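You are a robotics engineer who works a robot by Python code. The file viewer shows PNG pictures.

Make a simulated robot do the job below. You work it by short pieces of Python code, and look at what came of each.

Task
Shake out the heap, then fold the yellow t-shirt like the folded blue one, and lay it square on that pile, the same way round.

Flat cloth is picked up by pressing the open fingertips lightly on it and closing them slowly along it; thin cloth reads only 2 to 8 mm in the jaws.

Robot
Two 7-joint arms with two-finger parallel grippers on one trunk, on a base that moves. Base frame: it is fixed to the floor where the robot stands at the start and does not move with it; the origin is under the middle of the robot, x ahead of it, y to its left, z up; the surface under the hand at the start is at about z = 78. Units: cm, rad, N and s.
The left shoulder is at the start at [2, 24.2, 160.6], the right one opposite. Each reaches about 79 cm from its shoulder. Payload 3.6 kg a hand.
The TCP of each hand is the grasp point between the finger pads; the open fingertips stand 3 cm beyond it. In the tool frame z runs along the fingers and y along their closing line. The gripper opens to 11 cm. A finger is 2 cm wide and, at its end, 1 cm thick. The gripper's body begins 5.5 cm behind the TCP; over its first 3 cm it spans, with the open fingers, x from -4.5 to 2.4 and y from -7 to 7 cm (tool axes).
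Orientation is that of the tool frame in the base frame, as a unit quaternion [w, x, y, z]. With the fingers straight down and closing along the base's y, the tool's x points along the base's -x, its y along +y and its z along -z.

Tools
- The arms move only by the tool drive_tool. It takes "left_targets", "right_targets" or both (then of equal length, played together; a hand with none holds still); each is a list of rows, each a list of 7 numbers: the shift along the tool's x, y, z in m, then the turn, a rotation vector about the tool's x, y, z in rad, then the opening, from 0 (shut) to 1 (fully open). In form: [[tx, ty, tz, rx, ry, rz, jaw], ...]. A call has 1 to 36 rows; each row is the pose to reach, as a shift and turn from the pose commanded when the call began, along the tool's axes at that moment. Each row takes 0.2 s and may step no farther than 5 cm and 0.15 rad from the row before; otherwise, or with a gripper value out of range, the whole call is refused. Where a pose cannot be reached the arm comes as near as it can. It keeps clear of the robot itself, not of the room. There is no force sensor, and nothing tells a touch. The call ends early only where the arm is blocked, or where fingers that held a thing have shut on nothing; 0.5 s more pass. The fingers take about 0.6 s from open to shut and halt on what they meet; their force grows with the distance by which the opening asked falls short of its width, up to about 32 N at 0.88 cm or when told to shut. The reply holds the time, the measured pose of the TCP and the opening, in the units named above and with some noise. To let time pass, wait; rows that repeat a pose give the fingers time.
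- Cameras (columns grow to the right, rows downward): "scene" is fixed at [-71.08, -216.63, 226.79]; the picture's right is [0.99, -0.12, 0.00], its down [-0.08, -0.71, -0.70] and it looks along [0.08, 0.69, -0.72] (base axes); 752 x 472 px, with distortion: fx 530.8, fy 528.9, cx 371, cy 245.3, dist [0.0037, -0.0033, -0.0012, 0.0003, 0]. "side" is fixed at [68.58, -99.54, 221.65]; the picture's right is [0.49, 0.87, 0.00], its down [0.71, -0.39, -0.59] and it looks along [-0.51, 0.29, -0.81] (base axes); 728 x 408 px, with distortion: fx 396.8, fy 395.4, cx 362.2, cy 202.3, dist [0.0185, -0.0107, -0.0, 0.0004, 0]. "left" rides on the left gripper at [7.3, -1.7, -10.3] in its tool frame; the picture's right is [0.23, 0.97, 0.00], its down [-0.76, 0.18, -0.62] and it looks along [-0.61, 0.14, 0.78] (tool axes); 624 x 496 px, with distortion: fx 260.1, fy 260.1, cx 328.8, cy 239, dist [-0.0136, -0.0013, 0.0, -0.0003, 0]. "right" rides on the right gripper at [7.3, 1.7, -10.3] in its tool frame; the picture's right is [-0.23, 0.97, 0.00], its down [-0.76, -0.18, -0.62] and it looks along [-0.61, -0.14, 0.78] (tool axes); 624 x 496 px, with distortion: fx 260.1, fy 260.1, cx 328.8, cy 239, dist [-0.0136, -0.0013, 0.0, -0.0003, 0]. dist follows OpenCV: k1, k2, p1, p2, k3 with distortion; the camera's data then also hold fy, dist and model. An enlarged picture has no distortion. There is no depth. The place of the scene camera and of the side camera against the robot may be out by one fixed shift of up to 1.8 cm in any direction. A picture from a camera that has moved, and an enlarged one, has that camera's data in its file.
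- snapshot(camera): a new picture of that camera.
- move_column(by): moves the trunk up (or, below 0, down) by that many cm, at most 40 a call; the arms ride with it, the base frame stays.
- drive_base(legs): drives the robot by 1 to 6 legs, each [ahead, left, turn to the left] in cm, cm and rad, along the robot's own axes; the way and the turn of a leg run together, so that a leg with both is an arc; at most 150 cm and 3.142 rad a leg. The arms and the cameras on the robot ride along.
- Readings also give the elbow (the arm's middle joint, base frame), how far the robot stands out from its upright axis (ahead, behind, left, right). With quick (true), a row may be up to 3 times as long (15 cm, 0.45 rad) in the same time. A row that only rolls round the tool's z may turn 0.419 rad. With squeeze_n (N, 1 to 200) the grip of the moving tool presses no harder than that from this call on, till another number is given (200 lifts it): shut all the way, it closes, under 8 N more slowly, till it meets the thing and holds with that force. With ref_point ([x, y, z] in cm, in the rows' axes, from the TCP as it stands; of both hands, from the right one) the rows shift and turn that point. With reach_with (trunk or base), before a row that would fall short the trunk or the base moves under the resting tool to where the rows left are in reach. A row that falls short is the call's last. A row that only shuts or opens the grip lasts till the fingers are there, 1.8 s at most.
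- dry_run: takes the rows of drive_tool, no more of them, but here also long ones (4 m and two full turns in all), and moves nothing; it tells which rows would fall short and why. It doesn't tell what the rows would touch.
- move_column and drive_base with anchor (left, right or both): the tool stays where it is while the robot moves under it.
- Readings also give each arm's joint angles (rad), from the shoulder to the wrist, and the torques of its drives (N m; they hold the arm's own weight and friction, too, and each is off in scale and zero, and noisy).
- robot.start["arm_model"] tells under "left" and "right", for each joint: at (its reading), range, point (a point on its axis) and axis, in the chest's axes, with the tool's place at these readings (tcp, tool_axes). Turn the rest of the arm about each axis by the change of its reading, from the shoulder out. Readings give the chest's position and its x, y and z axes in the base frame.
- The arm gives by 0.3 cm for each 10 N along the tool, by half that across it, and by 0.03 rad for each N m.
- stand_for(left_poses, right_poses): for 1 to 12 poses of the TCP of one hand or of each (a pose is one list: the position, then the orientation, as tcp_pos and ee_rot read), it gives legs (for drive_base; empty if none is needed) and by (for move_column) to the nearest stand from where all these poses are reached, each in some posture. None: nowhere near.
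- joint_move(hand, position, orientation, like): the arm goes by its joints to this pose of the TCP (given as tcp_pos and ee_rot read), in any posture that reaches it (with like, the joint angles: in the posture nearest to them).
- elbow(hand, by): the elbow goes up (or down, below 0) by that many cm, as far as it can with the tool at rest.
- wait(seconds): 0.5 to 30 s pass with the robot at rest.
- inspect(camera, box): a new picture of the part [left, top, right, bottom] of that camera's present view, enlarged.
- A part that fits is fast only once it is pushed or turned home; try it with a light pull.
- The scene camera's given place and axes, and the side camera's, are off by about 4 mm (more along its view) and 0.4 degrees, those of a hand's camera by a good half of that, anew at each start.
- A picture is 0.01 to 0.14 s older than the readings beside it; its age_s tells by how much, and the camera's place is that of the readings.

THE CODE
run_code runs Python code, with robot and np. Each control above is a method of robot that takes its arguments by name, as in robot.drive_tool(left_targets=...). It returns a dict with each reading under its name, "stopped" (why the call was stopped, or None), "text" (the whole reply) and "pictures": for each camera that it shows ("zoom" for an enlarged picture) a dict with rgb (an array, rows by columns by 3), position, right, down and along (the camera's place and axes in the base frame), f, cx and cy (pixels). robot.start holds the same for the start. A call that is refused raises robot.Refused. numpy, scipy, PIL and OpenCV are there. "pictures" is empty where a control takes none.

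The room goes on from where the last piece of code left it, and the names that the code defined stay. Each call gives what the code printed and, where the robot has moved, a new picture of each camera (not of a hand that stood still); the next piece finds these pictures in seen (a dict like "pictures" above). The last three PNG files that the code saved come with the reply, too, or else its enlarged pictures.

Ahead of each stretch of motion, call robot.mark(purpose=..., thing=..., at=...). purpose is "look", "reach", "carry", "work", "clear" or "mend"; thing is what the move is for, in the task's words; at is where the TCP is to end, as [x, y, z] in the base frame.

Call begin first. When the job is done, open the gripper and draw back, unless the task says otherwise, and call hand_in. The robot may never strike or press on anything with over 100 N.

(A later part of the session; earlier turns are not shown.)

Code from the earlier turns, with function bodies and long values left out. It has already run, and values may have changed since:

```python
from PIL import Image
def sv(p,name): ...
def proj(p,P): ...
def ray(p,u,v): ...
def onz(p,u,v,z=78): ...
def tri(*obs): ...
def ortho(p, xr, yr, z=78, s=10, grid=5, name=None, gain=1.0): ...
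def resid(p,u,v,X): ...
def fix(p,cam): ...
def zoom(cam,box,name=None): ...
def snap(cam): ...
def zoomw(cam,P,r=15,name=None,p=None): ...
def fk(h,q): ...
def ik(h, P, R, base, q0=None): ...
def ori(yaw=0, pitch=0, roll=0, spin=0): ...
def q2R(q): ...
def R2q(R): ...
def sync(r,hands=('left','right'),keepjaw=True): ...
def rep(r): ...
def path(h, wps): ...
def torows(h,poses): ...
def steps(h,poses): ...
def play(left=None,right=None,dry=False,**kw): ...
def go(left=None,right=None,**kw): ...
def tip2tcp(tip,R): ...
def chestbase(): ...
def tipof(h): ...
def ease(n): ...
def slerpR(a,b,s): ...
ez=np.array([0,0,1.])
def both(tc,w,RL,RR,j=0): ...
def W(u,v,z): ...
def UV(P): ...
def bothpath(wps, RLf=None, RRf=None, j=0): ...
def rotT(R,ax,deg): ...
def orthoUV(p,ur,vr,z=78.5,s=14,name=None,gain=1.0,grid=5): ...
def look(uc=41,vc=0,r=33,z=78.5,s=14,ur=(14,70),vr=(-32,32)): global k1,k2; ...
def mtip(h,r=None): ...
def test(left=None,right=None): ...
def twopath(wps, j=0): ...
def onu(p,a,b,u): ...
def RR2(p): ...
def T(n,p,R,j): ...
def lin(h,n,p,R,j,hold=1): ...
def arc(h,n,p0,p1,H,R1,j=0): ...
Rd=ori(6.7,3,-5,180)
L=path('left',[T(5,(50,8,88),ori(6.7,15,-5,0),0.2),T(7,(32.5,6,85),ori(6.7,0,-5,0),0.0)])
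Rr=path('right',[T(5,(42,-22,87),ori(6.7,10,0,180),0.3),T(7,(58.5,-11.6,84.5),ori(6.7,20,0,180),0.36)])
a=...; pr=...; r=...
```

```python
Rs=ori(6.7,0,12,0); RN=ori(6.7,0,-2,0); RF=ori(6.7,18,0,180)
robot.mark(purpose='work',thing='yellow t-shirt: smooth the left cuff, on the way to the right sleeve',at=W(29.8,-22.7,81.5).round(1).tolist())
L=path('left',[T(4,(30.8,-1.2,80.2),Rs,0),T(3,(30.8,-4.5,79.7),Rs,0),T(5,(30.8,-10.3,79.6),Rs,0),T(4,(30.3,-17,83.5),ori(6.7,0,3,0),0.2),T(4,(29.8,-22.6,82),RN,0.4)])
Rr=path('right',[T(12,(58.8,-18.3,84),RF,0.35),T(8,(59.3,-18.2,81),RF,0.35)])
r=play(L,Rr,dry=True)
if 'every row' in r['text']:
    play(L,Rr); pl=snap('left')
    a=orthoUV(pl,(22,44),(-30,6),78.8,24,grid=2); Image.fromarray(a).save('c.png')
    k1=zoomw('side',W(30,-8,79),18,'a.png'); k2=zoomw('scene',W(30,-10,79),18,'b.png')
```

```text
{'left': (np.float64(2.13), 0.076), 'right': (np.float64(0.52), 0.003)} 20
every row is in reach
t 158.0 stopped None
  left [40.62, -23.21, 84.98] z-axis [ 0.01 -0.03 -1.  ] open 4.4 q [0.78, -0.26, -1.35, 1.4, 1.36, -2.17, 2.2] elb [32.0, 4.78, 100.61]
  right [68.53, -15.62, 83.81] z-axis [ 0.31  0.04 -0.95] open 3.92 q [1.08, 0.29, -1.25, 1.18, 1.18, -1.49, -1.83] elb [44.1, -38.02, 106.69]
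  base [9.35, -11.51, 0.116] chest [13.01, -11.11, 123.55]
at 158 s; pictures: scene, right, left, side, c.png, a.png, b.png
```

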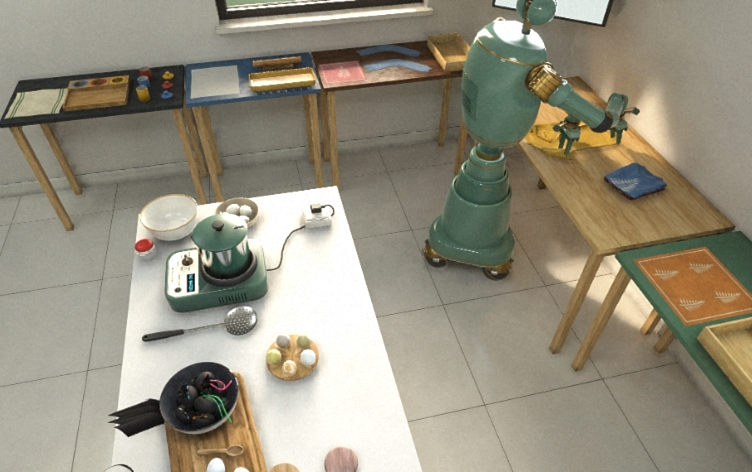

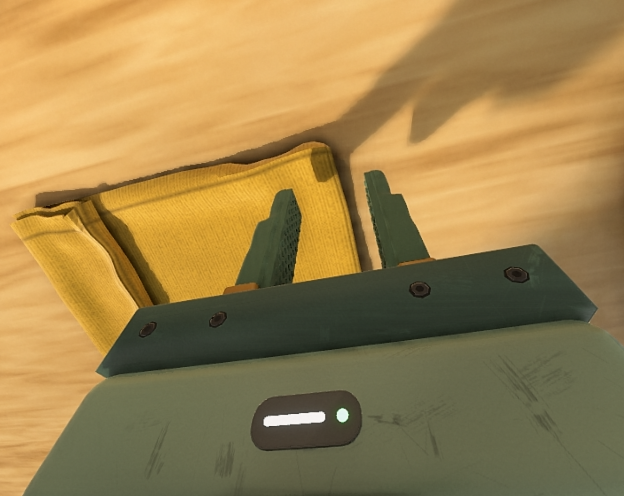

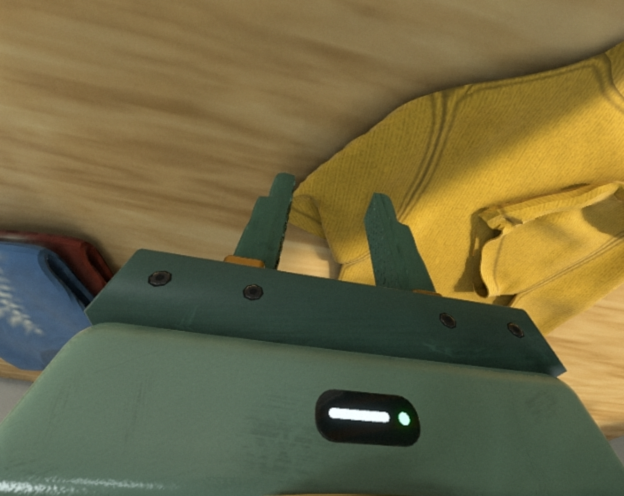

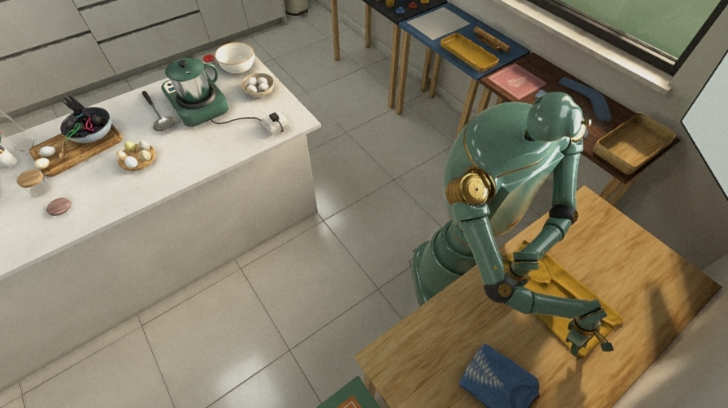

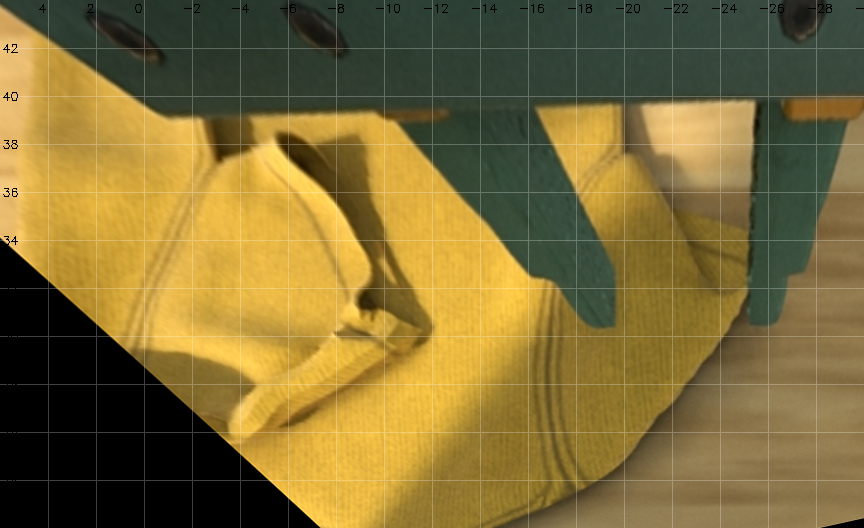

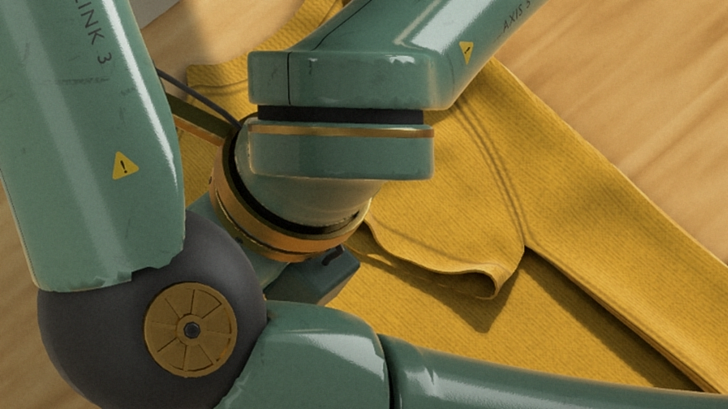

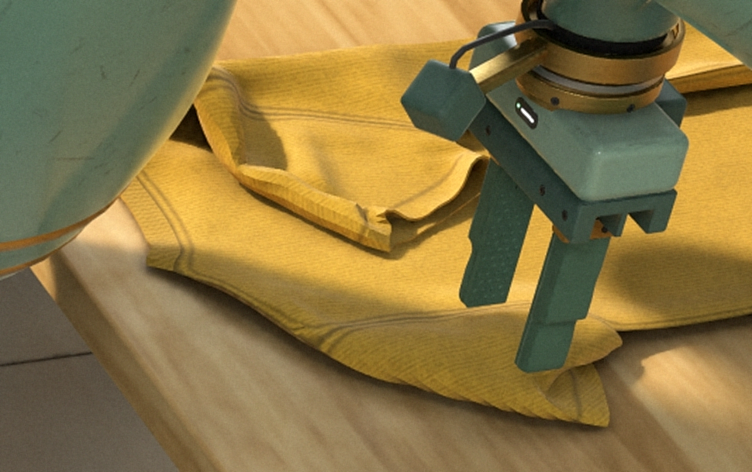

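```python
robot.mark(purpose='reach',thing='yellow t-shirt, right hem corner and right sleeve',at=W(29.8,-20.8,81.5).round(1).tolist())
L=path('left',[T(3,(29.8,-22.7,79.3),RN,0.4),T(2,(29.8,-22.7,78.4),RN,0.4)])
Rr=path('right',[T(3,(59.3,-18.2,79),RF,0.35),T(2,(59.3,-18.2,78.3),RF,0.35)])
play(L,Rr); print(mtip('left'),mtip('right'))
kL=zoom('left',[230,110,430,270],'a.png'); kR=zoom('right',[230,110,430,270],'b.png')
```

```text
t 159.4 stopped None
  left [40.59, -23.29, 81.53] z-axis [ 0.01 -0.03 -1.  ] open 4.4 q [0.74, -0.26, -1.38, 1.31, 1.25, -2.02, 2.09] elb [31.1, 4.69, 100.0]
  right [68.51, -15.54, 81.35] z-axis [ 0.31  0.04 -0.95] open 3.92 q [1.05, 0.26, -1.26, 1.1, 1.13, -1.4, -1.88] elb [43.6, -37.1, 105.89]
  base [9.35, -11.51, 0.116] chest [12.94, -11.08, 123.55]
[ 29.77 -22.83  78.53] [ 59.33 -18.29  78.5 ]
at 159 s; pictures: scene, right, left, side, a.png, b.png
```

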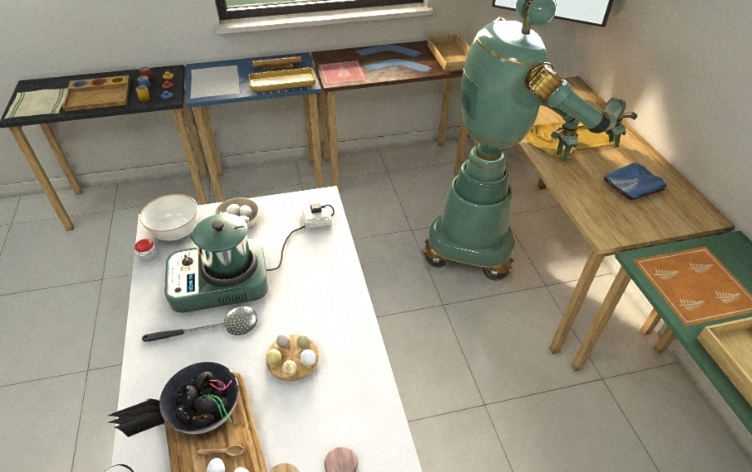

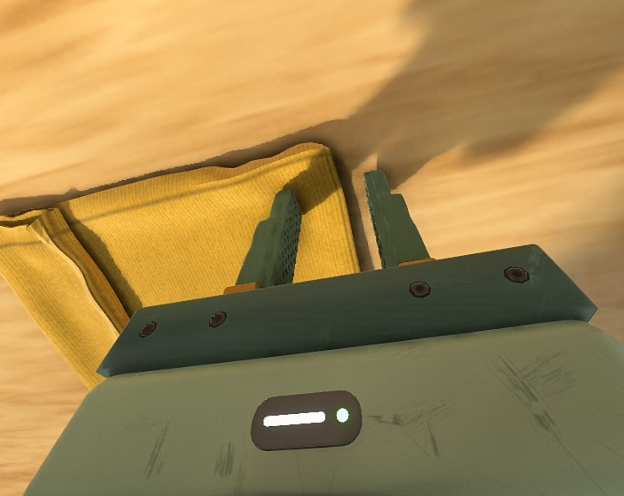

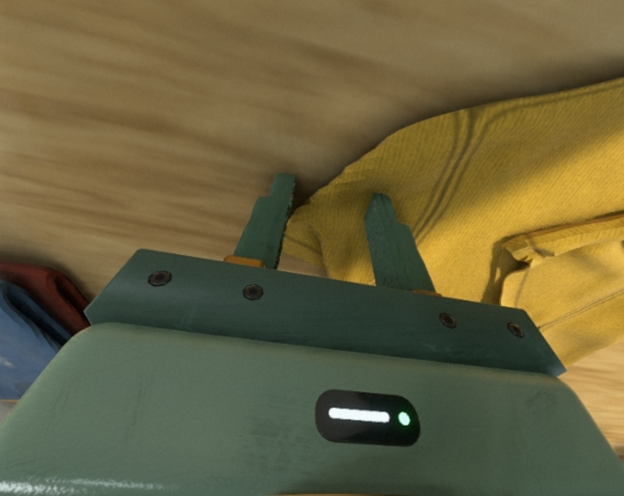

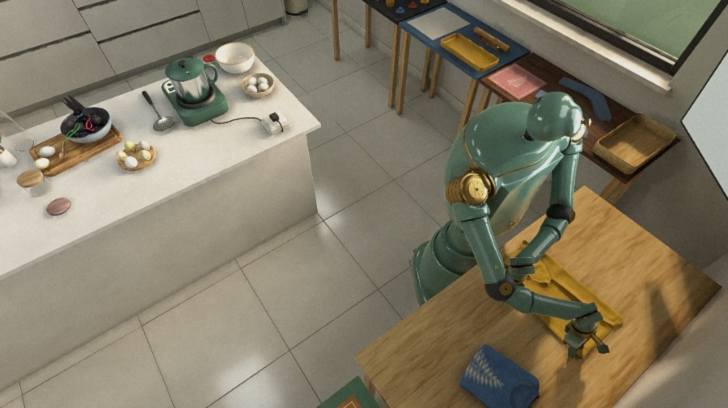

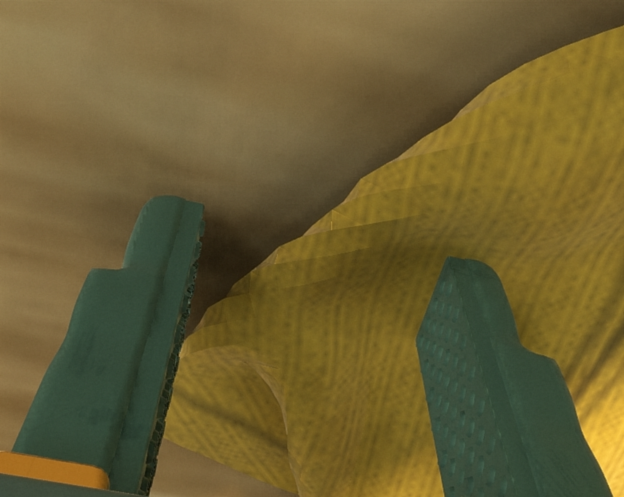

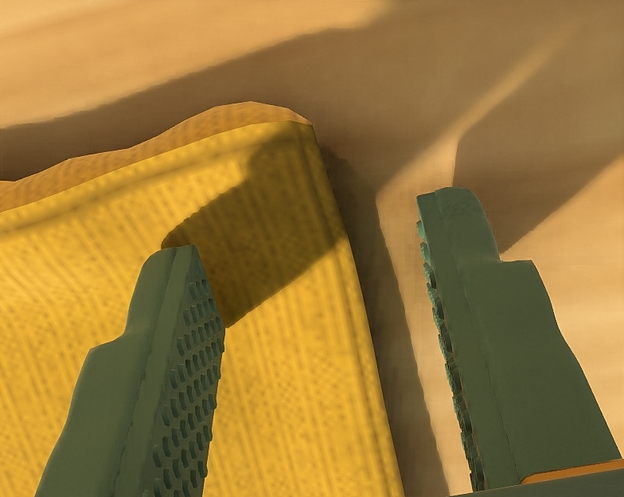

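```python
L=lin('left',7,(29.8,-20.9,78.35),RN,0); Rr=lin('right',7,(59.3,-16.6,78.3),RF,0)
r=play(L,Rr); print(mtip('left'),mtip('right'))
kL=zoom('left',[230,110,430,270],'a.png'); kR=zoom('right',[230,110,430,270],'b.png')
if min(r['left_opening'],r['right_opening'])>0.2:
    RN1=ori(6.7,0,-30,0); RF1=ori(6.7,25,-16,180)
    L=arc('left',16,(29.8,-20.9,78.5),(29.6,-5.0,80.9),6.8,RN1); Rr=arc('right',16,(59.3,-16.6,78.5),(59.4,-8.5,79.7),3.5,RF1)
    robot.mark(purpose='work',thing='yellow t-shirt: fold the right side in',at=L[-1][0].round(1).tolist())
    r=play(L,Rr,dry=True)
    if 'every row' in r['text']:
        play(L,Rr); look(38,-3)
```

```text
t 161.4 stopped None
  left [40.35, -21.54, 81.5] z-axis [ 0.01 -0.03 -1.  ] open 0.33 q [0.73, -0.19, -1.37, 1.4, 1.27, -2.05, 2.1] elb [31.11, 6.5, 99.29]
  right [68.39, -14.12, 81.33] z-axis [ 0.31  0.04 -0.95] open 0.22 q [1.05, 0.22, -1.27, 1.07, 1.13, -1.41, -1.86] elb [43.67, -35.8, 105.89]
  base [9.35, -11.51, 0.116] chest [12.94, -11.1, 123.54]
[ 29.74 -21.07  78.5 ] [ 59.37 -16.88  78.48]
{'left': (np.float64(2.09), 0.038), 'right': (np.float64(1.07), 0.024)} 16
every row is in reach
t 165.8 stopped None
  left [38.16, -4.29, 83.59] z-axis [ 0.06 -0.5  -0.87] open 0.3 q [0.38, 0.53, -0.96, 2.1, 1.24, -1.56, 1.54] elb [19.5, 28.01, 96.7]
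  right [67.06, -5.2, 82.34] z-axis [ 0.45 -0.2  -0.87] open 0.22 q [1.12, -0.16, -1.42, 0.74, 0.94, -1.55, -1.68] elb [42.49, -23.99, 107.5]
  base [9.35, -11.51, 0.116] chest [13.0, -11.05, 123.5]
at 166 s; pictures: scene, right, left, side, a.png, b.png, c.png
```

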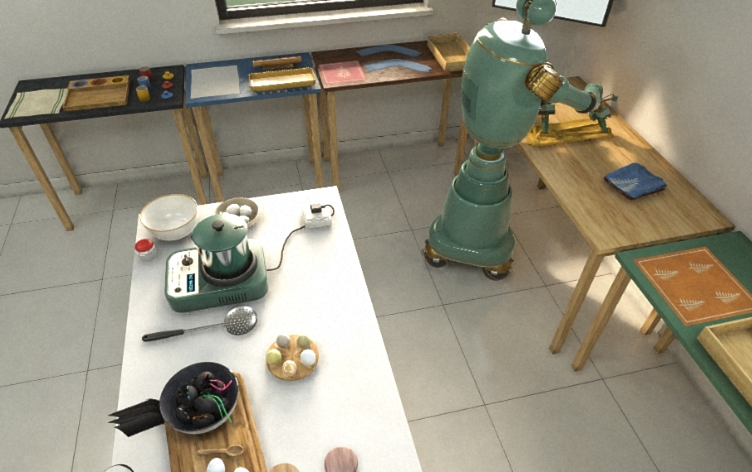

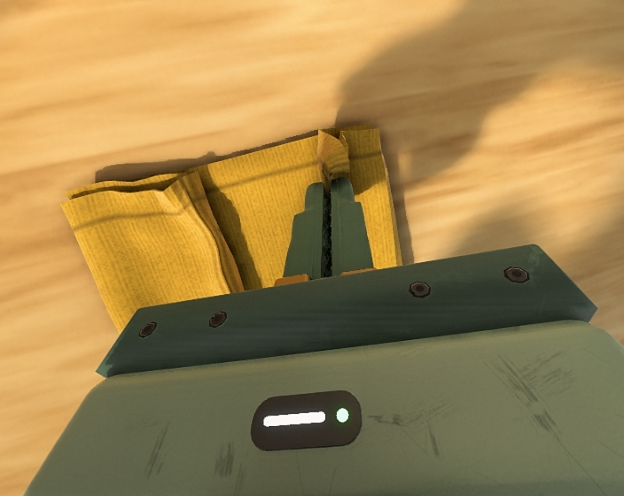

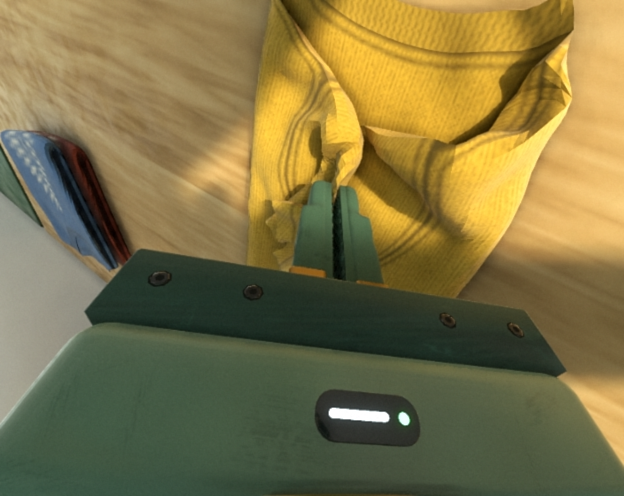

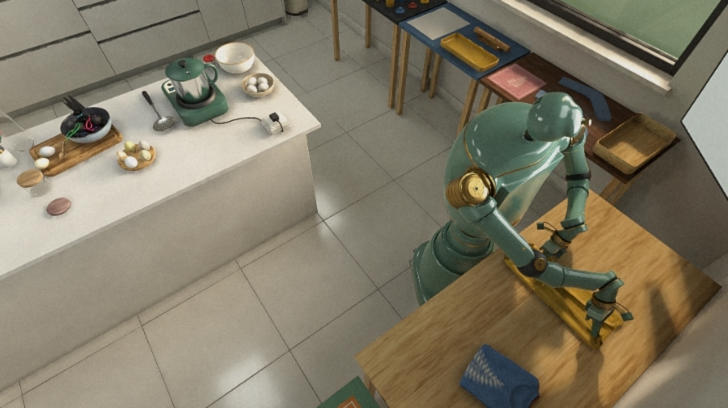

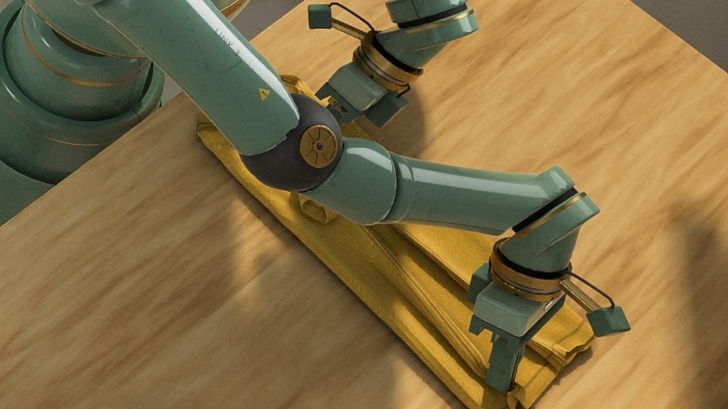

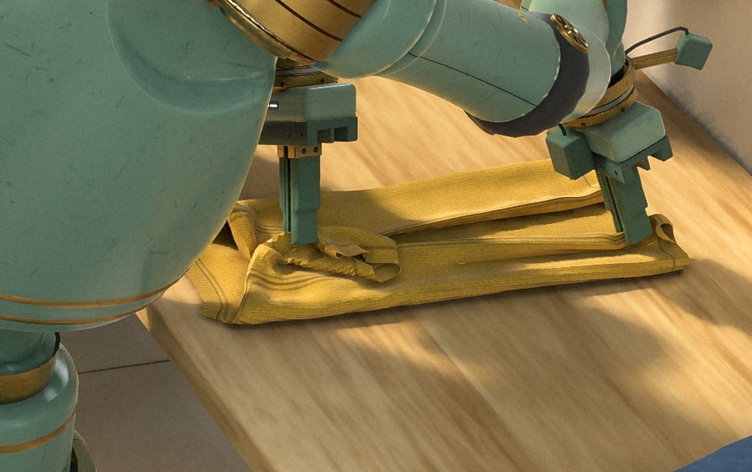

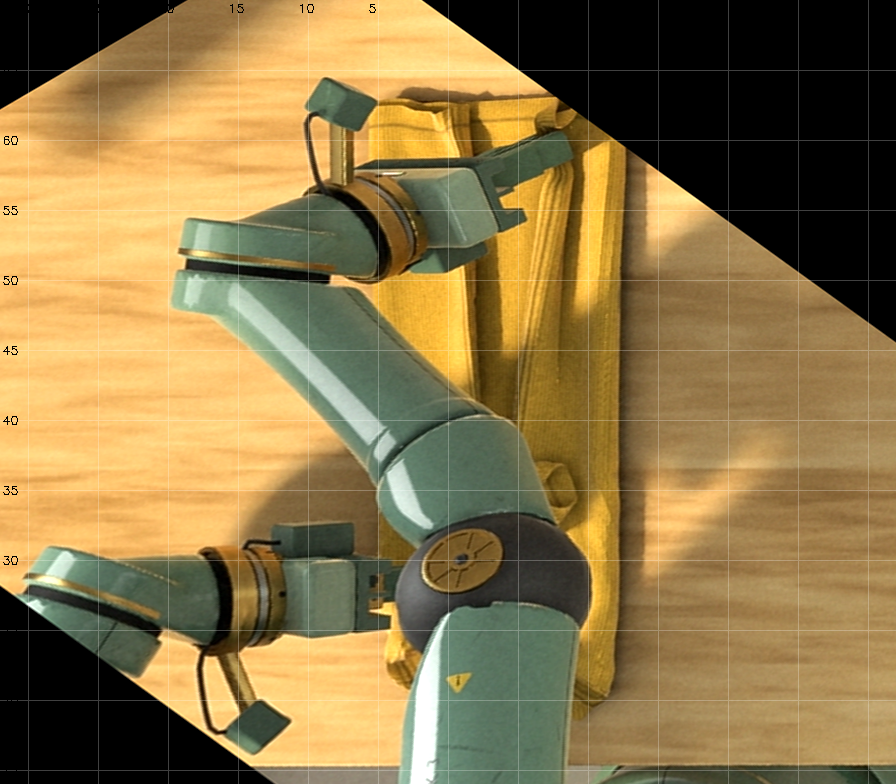

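```python
robot.mark(purpose='clear',thing='yellow t-shirt, right edge',at=W(31,2,88).round(1).tolist())
RFa=ori(6.7,27,-6,180); RNa=ori(6.7,0,-14,0)
L=path('left',[T(3,(29.8,-3.7,81.0),RNa,0.24),T(4,(31,0.3,80.7),RNa,0.24),T(4,(31.5,0,86.5),ori(6.7,0,-10,0),0.1)])
Rr=path('right',[T(3,(59.4,-7.3,79.6),RFa,0.22),T(4,(59.4,-3.8,79.6),RFa,0.22),T(4,(56,-8,87),ori(6.7,22,0,165),0.3)])
r=play(L,Rr,dry=True)
if 'every row' in r['text']:
    play(L,Rr); k1=zoomw('side',W(30,-4,79),18,'a.png'); k2=zoomw('scene',W(36,-4,79),24,'b.png')
    pl=snap('left'); a=orthoUV(pl,(16,44),(-20,12),79.5,24,grid=2); Image.fromarray(a).save('c.png')
```

```text
{'left': (np.float64(2.19), 0.093), 'right': (np.float64(3.53), 0.083)} 11
every row is in reach
t 169.5 stopped None
  left [39.56, -0.04, 89.55] z-axis [ 0.02 -0.17 -0.99] open 1.07 q [0.71, 0.53, -1.1, 2.2, 1.61, -2.16, 2.1] elb [27.52, 28.59, 100.71]
  right [63.81, -5.84, 89.73] z-axis [ 0.37  0.05 -0.93] open 3.33 q [1.09, 0.12, -1.23, 1.35, 1.15, -1.78, -1.23] elb [44.21, -32.8, 106.7]
  base [9.35, -11.51, 0.116] chest [13.02, -11.05, 123.46]
at 170 s; pictures: scene, right, left, side, a.png, b.png, c.png
```

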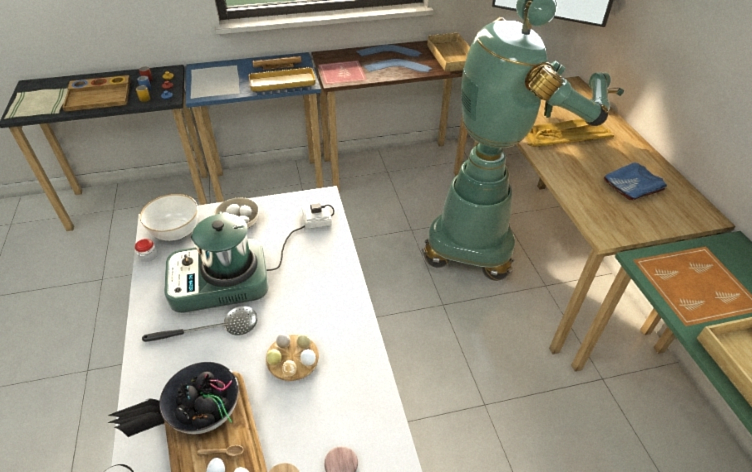

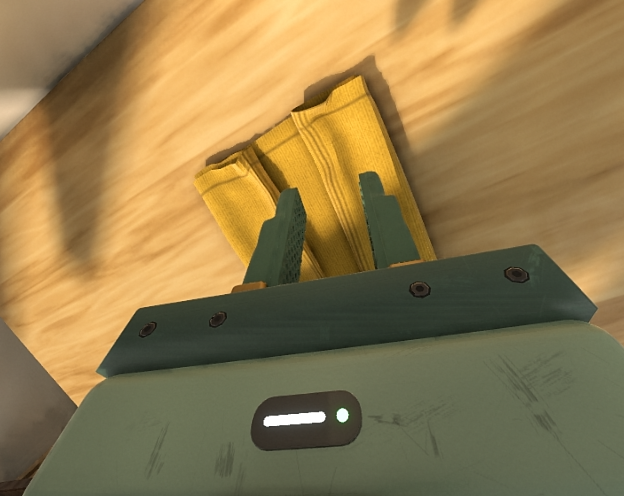

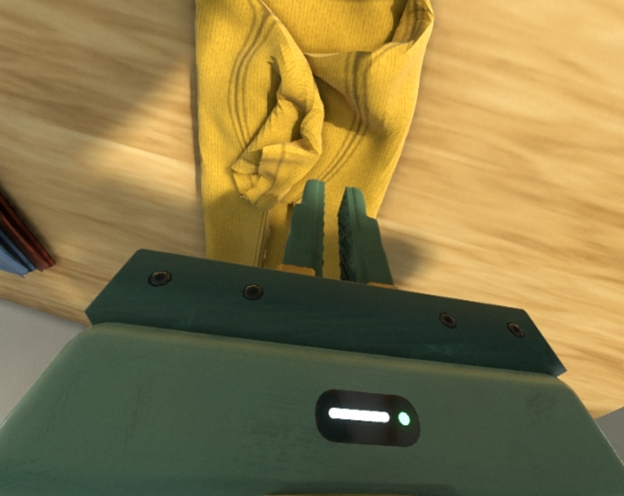

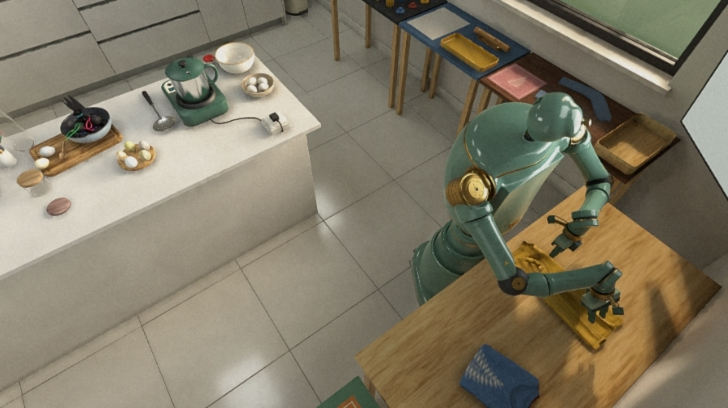

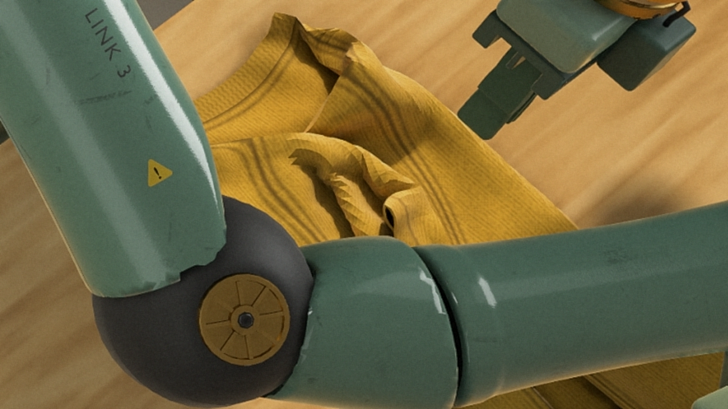

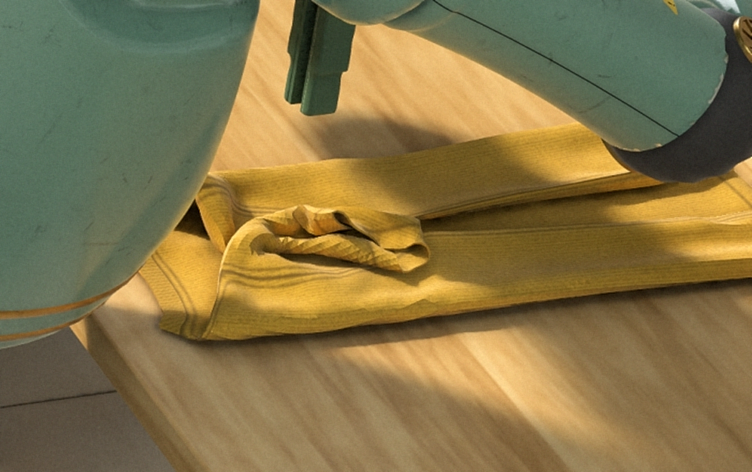

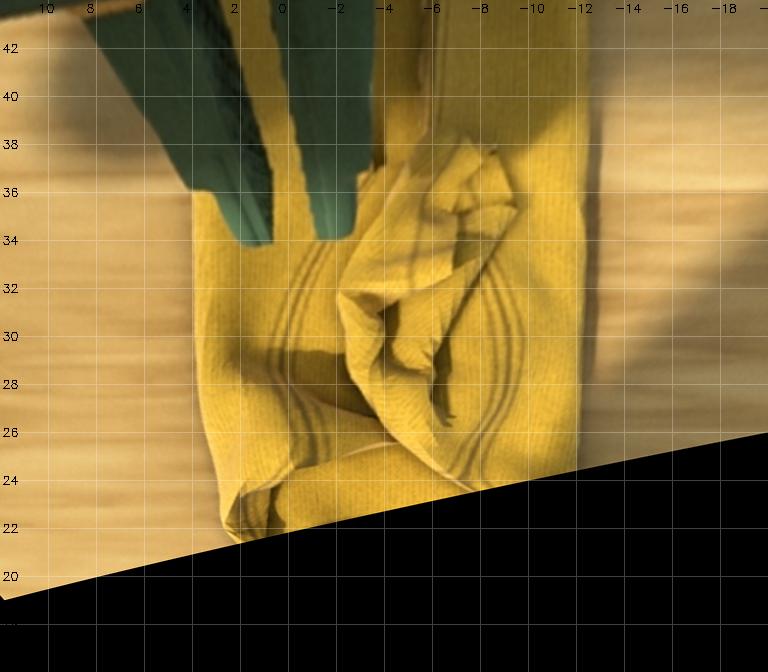

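```python
robot.mark(purpose='work',thing='yellow t-shirt: smooth the right sleeve flat',at=W(33.3,-0.5,83).round(1).tolist())
Rs=ori(6.7,0,-12,0)
L=path('left',[T(5,(33.3,-10.8,84),Rs,0),T(3,(33.5,-11.4,80.2),Rs,0),T(2,(33.5,-9,80.05),Rs,0),T(6,(33.3,-1.2,80.3),Rs,0),T(4,(32,1,87),Rs,0)])
r=play(L,None,dry=True)
if 'every row' in r['text']:
    play(L,None); k1=zoomw('side',W(30,-4,79),18,'a.png'); k2=zoomw('scene',W(33,-4,79),20,'b.png')
    pl=snap('left'); a=orthoUV(pl,(16,44),(-20,12),79.5,24,grid=2); Image.fromarray(a).save('c.png')
```

```text
{'left': (np.float64(3.25), 0.007)} 20
every row is in reach
t 174.0 stopped None
  left [39.87, 1.03, 90.05] z-axis [ 0.03 -0.2  -0.98] open 0.0 q [0.72, 0.59, -1.08, 2.22, 1.61, -2.07, 2.03] elb [27.1, 30.1, 101.7]
  right [63.8, -5.83, 89.71] z-axis [ 0.37  0.05 -0.93] open 3.33 q [1.09, 0.12, -1.23, 1.34, 1.15, -1.78, -1.23] elb [44.21, -32.8, 106.7]
  base [9.35, -11.51, 0.116] chest [12.99, -11.07, 123.59]
at 174 s; pictures: scene, left, side, a.png, b.png, c.png
```

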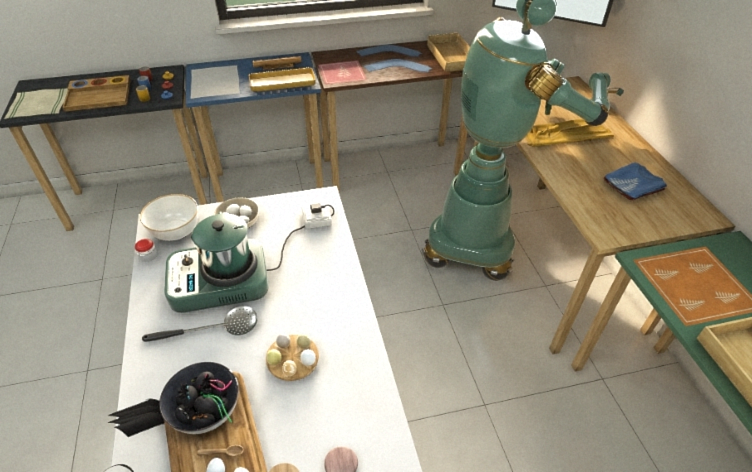

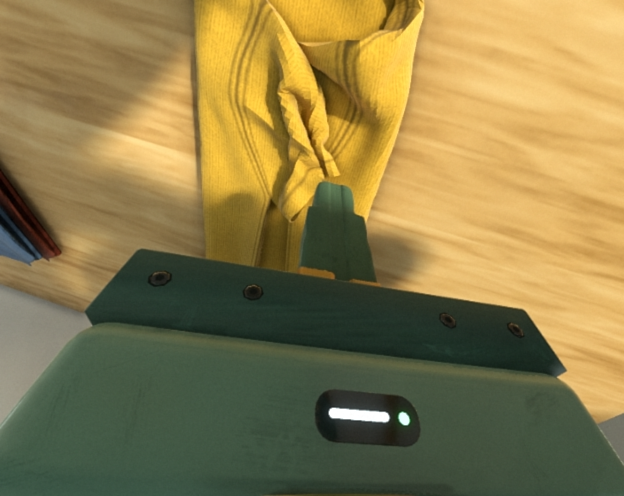

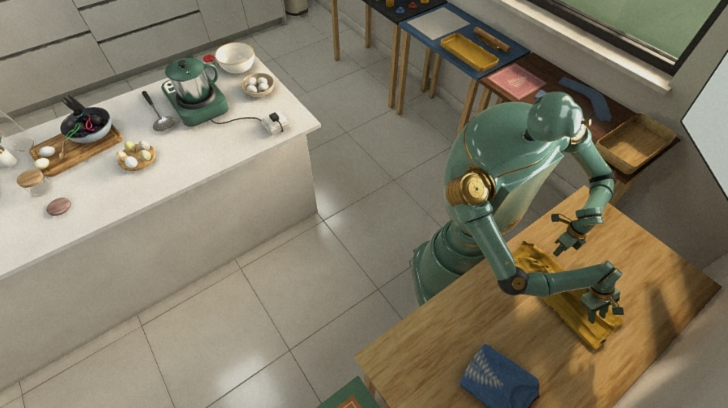

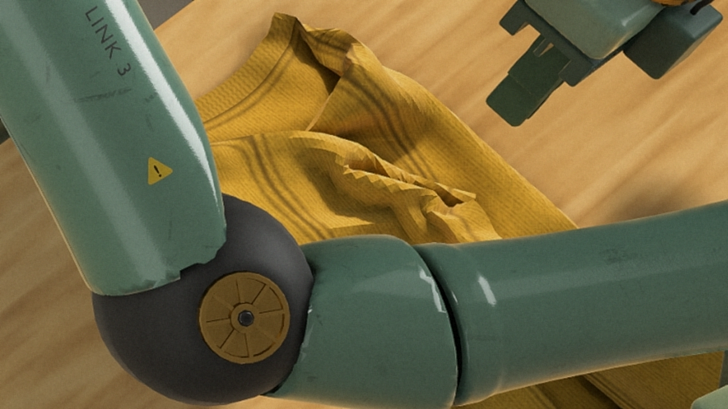

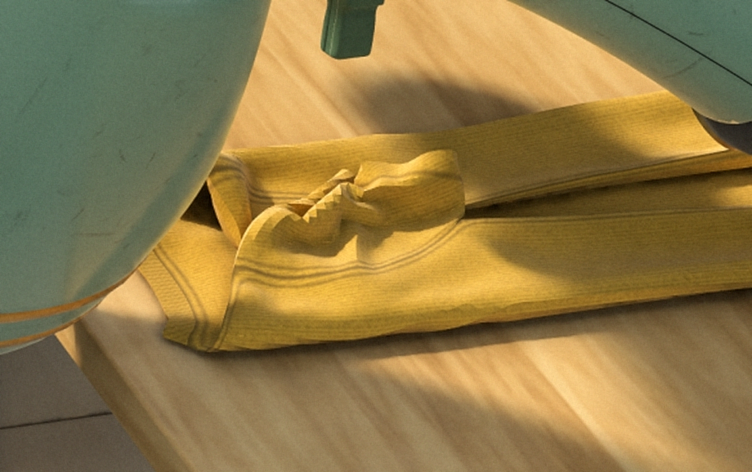

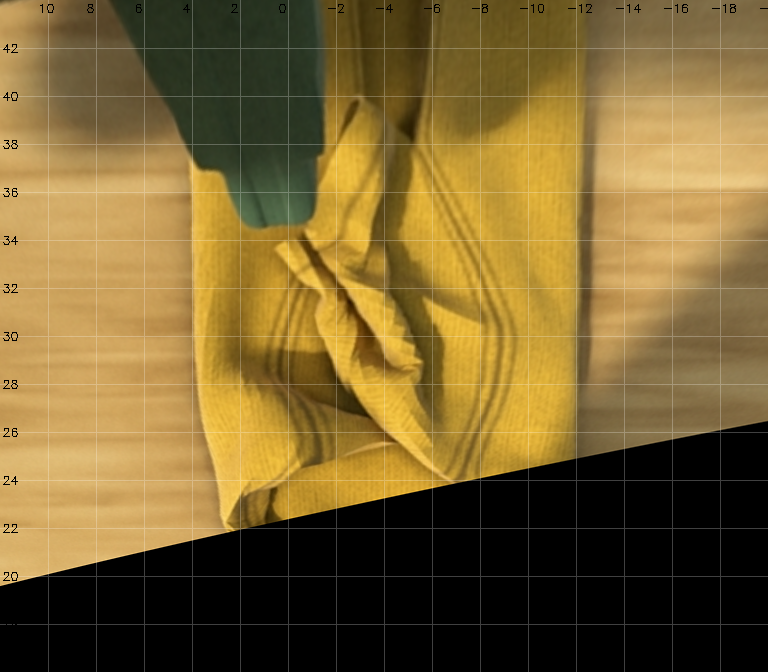

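```python
X,e=tri((k1,353,45),(k2,222,155)); print('loop',UV(X),e)
robot.mark(purpose='work',thing='yellow t-shirt: smooth the left shoulder fold',at=W(25.5,6,83).round(1).tolist())
r=robot.drive_base(legs=[[-11,3.8,0]]); rep(r); sync(r); print(mtip('left'),mtip('right'),UV([*r['robot x, y, heading'][:2],0]))
Rs=ori(6.7,0,-18,-90)
L=path('left',[T(12,(26.2,-2.0,84.3),Rs,0.08),T(3,(26.4,-2.0,80.4),Rs,0.08),T(3,(26.2,1.5,80.0),Rs,0.08),T(5,(25.8,6.2,79.7),Rs,0.08),T(4,(23,6,85),Rs,0.35)])
Rr=path('right',[T(14,(26,-22,88),ori(6.7,4,15,90),0.45)])
r=play(L,Rr,dry=True)
if 'every row' in r['text']:
    play(L,Rr); k1=zoomw('side',W(30,-4,79),18,'a.png'); k2=zoomw('scene',W(30,-4,79),20,'b.png')
    pl=snap('left'); pr=snap('right'); a=orthoUV(pl,(14,42),(-16,10),79,22,grid=2); b=orthoUV(pr,(14,42),(-16,10),79,22,grid=2); Image.fromarray(np.hstack([a,b])).save('c.png')
```

```text
loop [24.16 -0.83 83.85] [0.71, 0.71]
t 175.7 stopped None
  left [28.6, 3.68, 90.08] z-axis [ 0.03 -0.2  -0.98] open 0.0 q [0.7, 0.58, -1.07, 2.22, 1.61, -2.09, 2.03] elb [15.62, 32.5, 101.39]
  right [52.47, -3.16, 89.77] z-axis [ 0.38  0.05 -0.93] open 3.33 q [1.09, 0.12, -1.23, 1.34, 1.15, -1.78, -1.23] elb [32.99, -30.2, 106.7]
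  base [-2.04, -8.93, 0.124] chest [1.65, -8.45, 123.55]
[21.01  4.83 87.14] [45.04 -4.13 86.99] [-10.9  -3.5   0. ]
{'left': (np.float64(2.14), 0.131), 'right': (np.float64(1.86), 0.101)} 27
every row is in reach
t 181.4 stopped None
  left [30.51, 5.34, 87.8] z-axis [ 0.04 -0.3  -0.95] open 3.85 q [0.62, 0.65, -0.99, 2.14, 1.51, -1.83, 0.16] elb [13.11, 34.31, 101.3]
  right [36.75, -23.88, 90.91] z-axis [ 0.04  0.26 -0.96] open 4.96 q [0.65, 0.91, -0.87, 2.19, 1.62, -1.77, 0.01] elb [21.7, -53.9, 106.39]
  base [-1.99, -8.94, 0.124] chest [1.8, -8.57, 123.53]
at 181 s; pictures: scene, right, left, side, a.png, b.png, c.png
```

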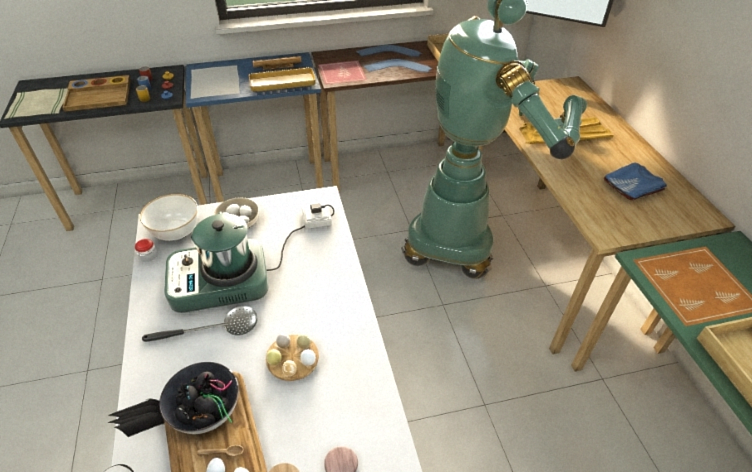

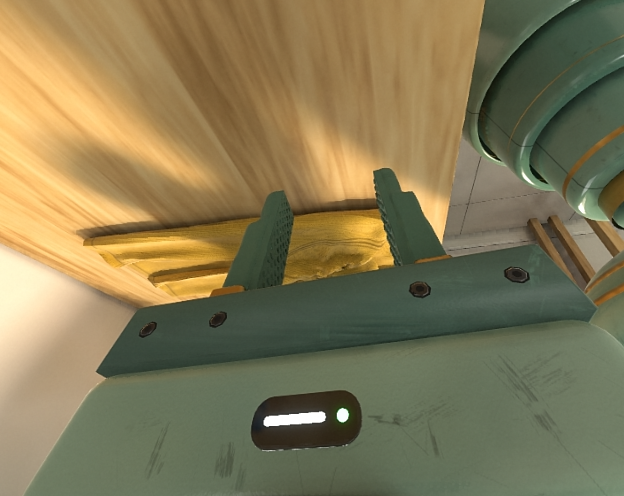

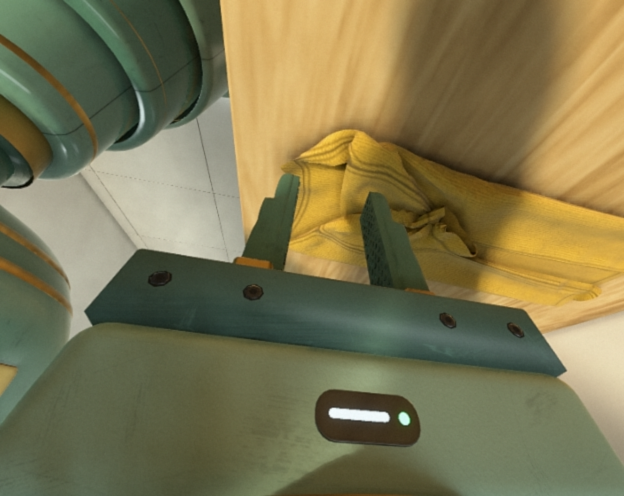

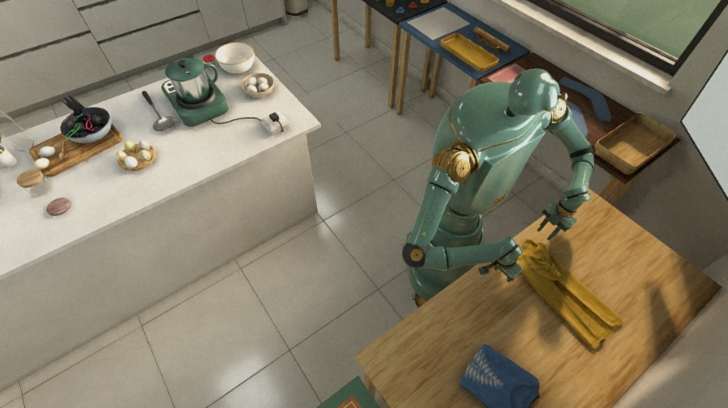

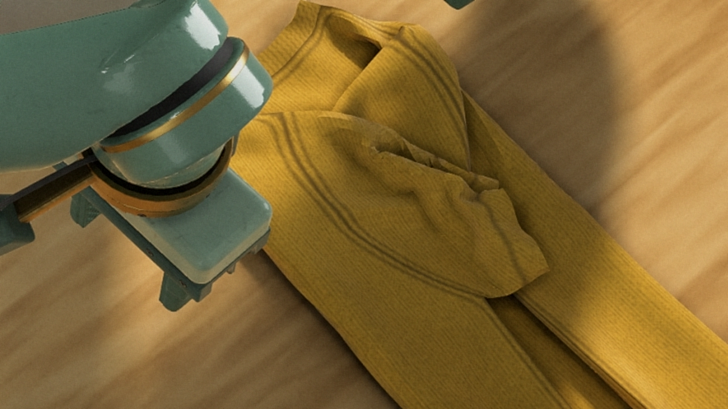

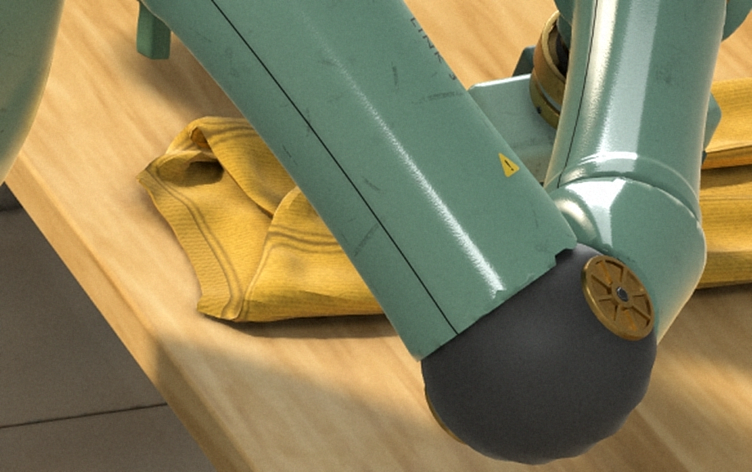

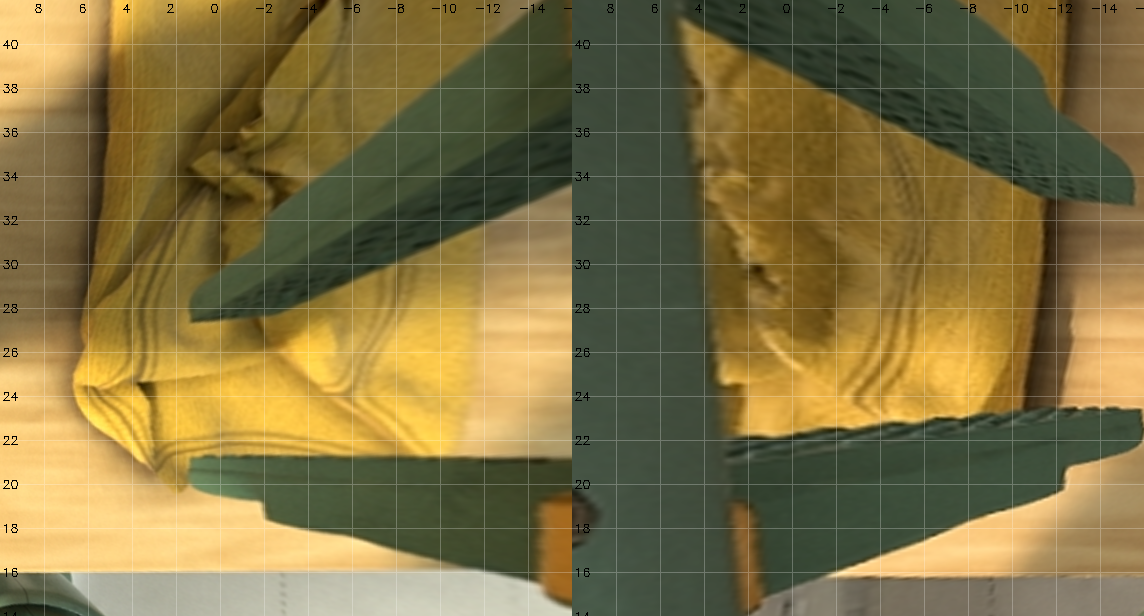

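```python
RLc=ori(6.7,2,-15,-90); RRc=ori(6.7,2,15,90)
robot.mark(purpose='reach',thing='yellow t-shirt, its shoulders',at=W(21,-10,81.5).round(1).tolist())
L=path('left',[T(7,(21,3.6,83.5),RLc,0.5)])
Rr=path('right',[T(7,(20.8,-9.8,83.5),RRc,0.5)])
r=play(L,Rr,dry=True)
if 'every row' in r['text']:
    play(L,Rr); k1=zoomw('side',W(30,-4,79),18); 
    kL=zoom('left',[200,60,460,270],'a.png'); kR=zoom('right',[200,60,460,270],'b.png')
    pl=snap('left'); pr=snap('right'); a=orthoUV(pl,(14,36),(-10,10),79,28,grid=2); b=orthoUV(pr,(14,36),(-16,4),79,28,grid=2); Image.fromarray(np.hstack([a,b])).save('c.png')
```

```text
{'left': (np.float64(0.52), 0.009), 'right': (np.float64(1.99), 0.005)} 7
every row is in reach
t 183.8 stopped None
  left [28.72, 2.53, 86.3] z-axis [ 0.07 -0.25 -0.97] open 5.48 q [0.59, 0.57, -1.06, 2.16, 1.39, -1.91, 0.28] elb [13.08, 31.91, 99.4]
  right [30.24, -12.35, 86.39] z-axis [ 0.01  0.26 -0.96] open 5.55 q [0.63, 0.57, -1.12, 2.16, 1.38, -1.88, 0.32] elb [23.21, -45.09, 100.01]
  base [-1.99, -8.94, 0.124] chest [1.81, -8.55, 123.48]
at 184 s; pictures: scene, right, left, side, a.png, b.png, c.png
```

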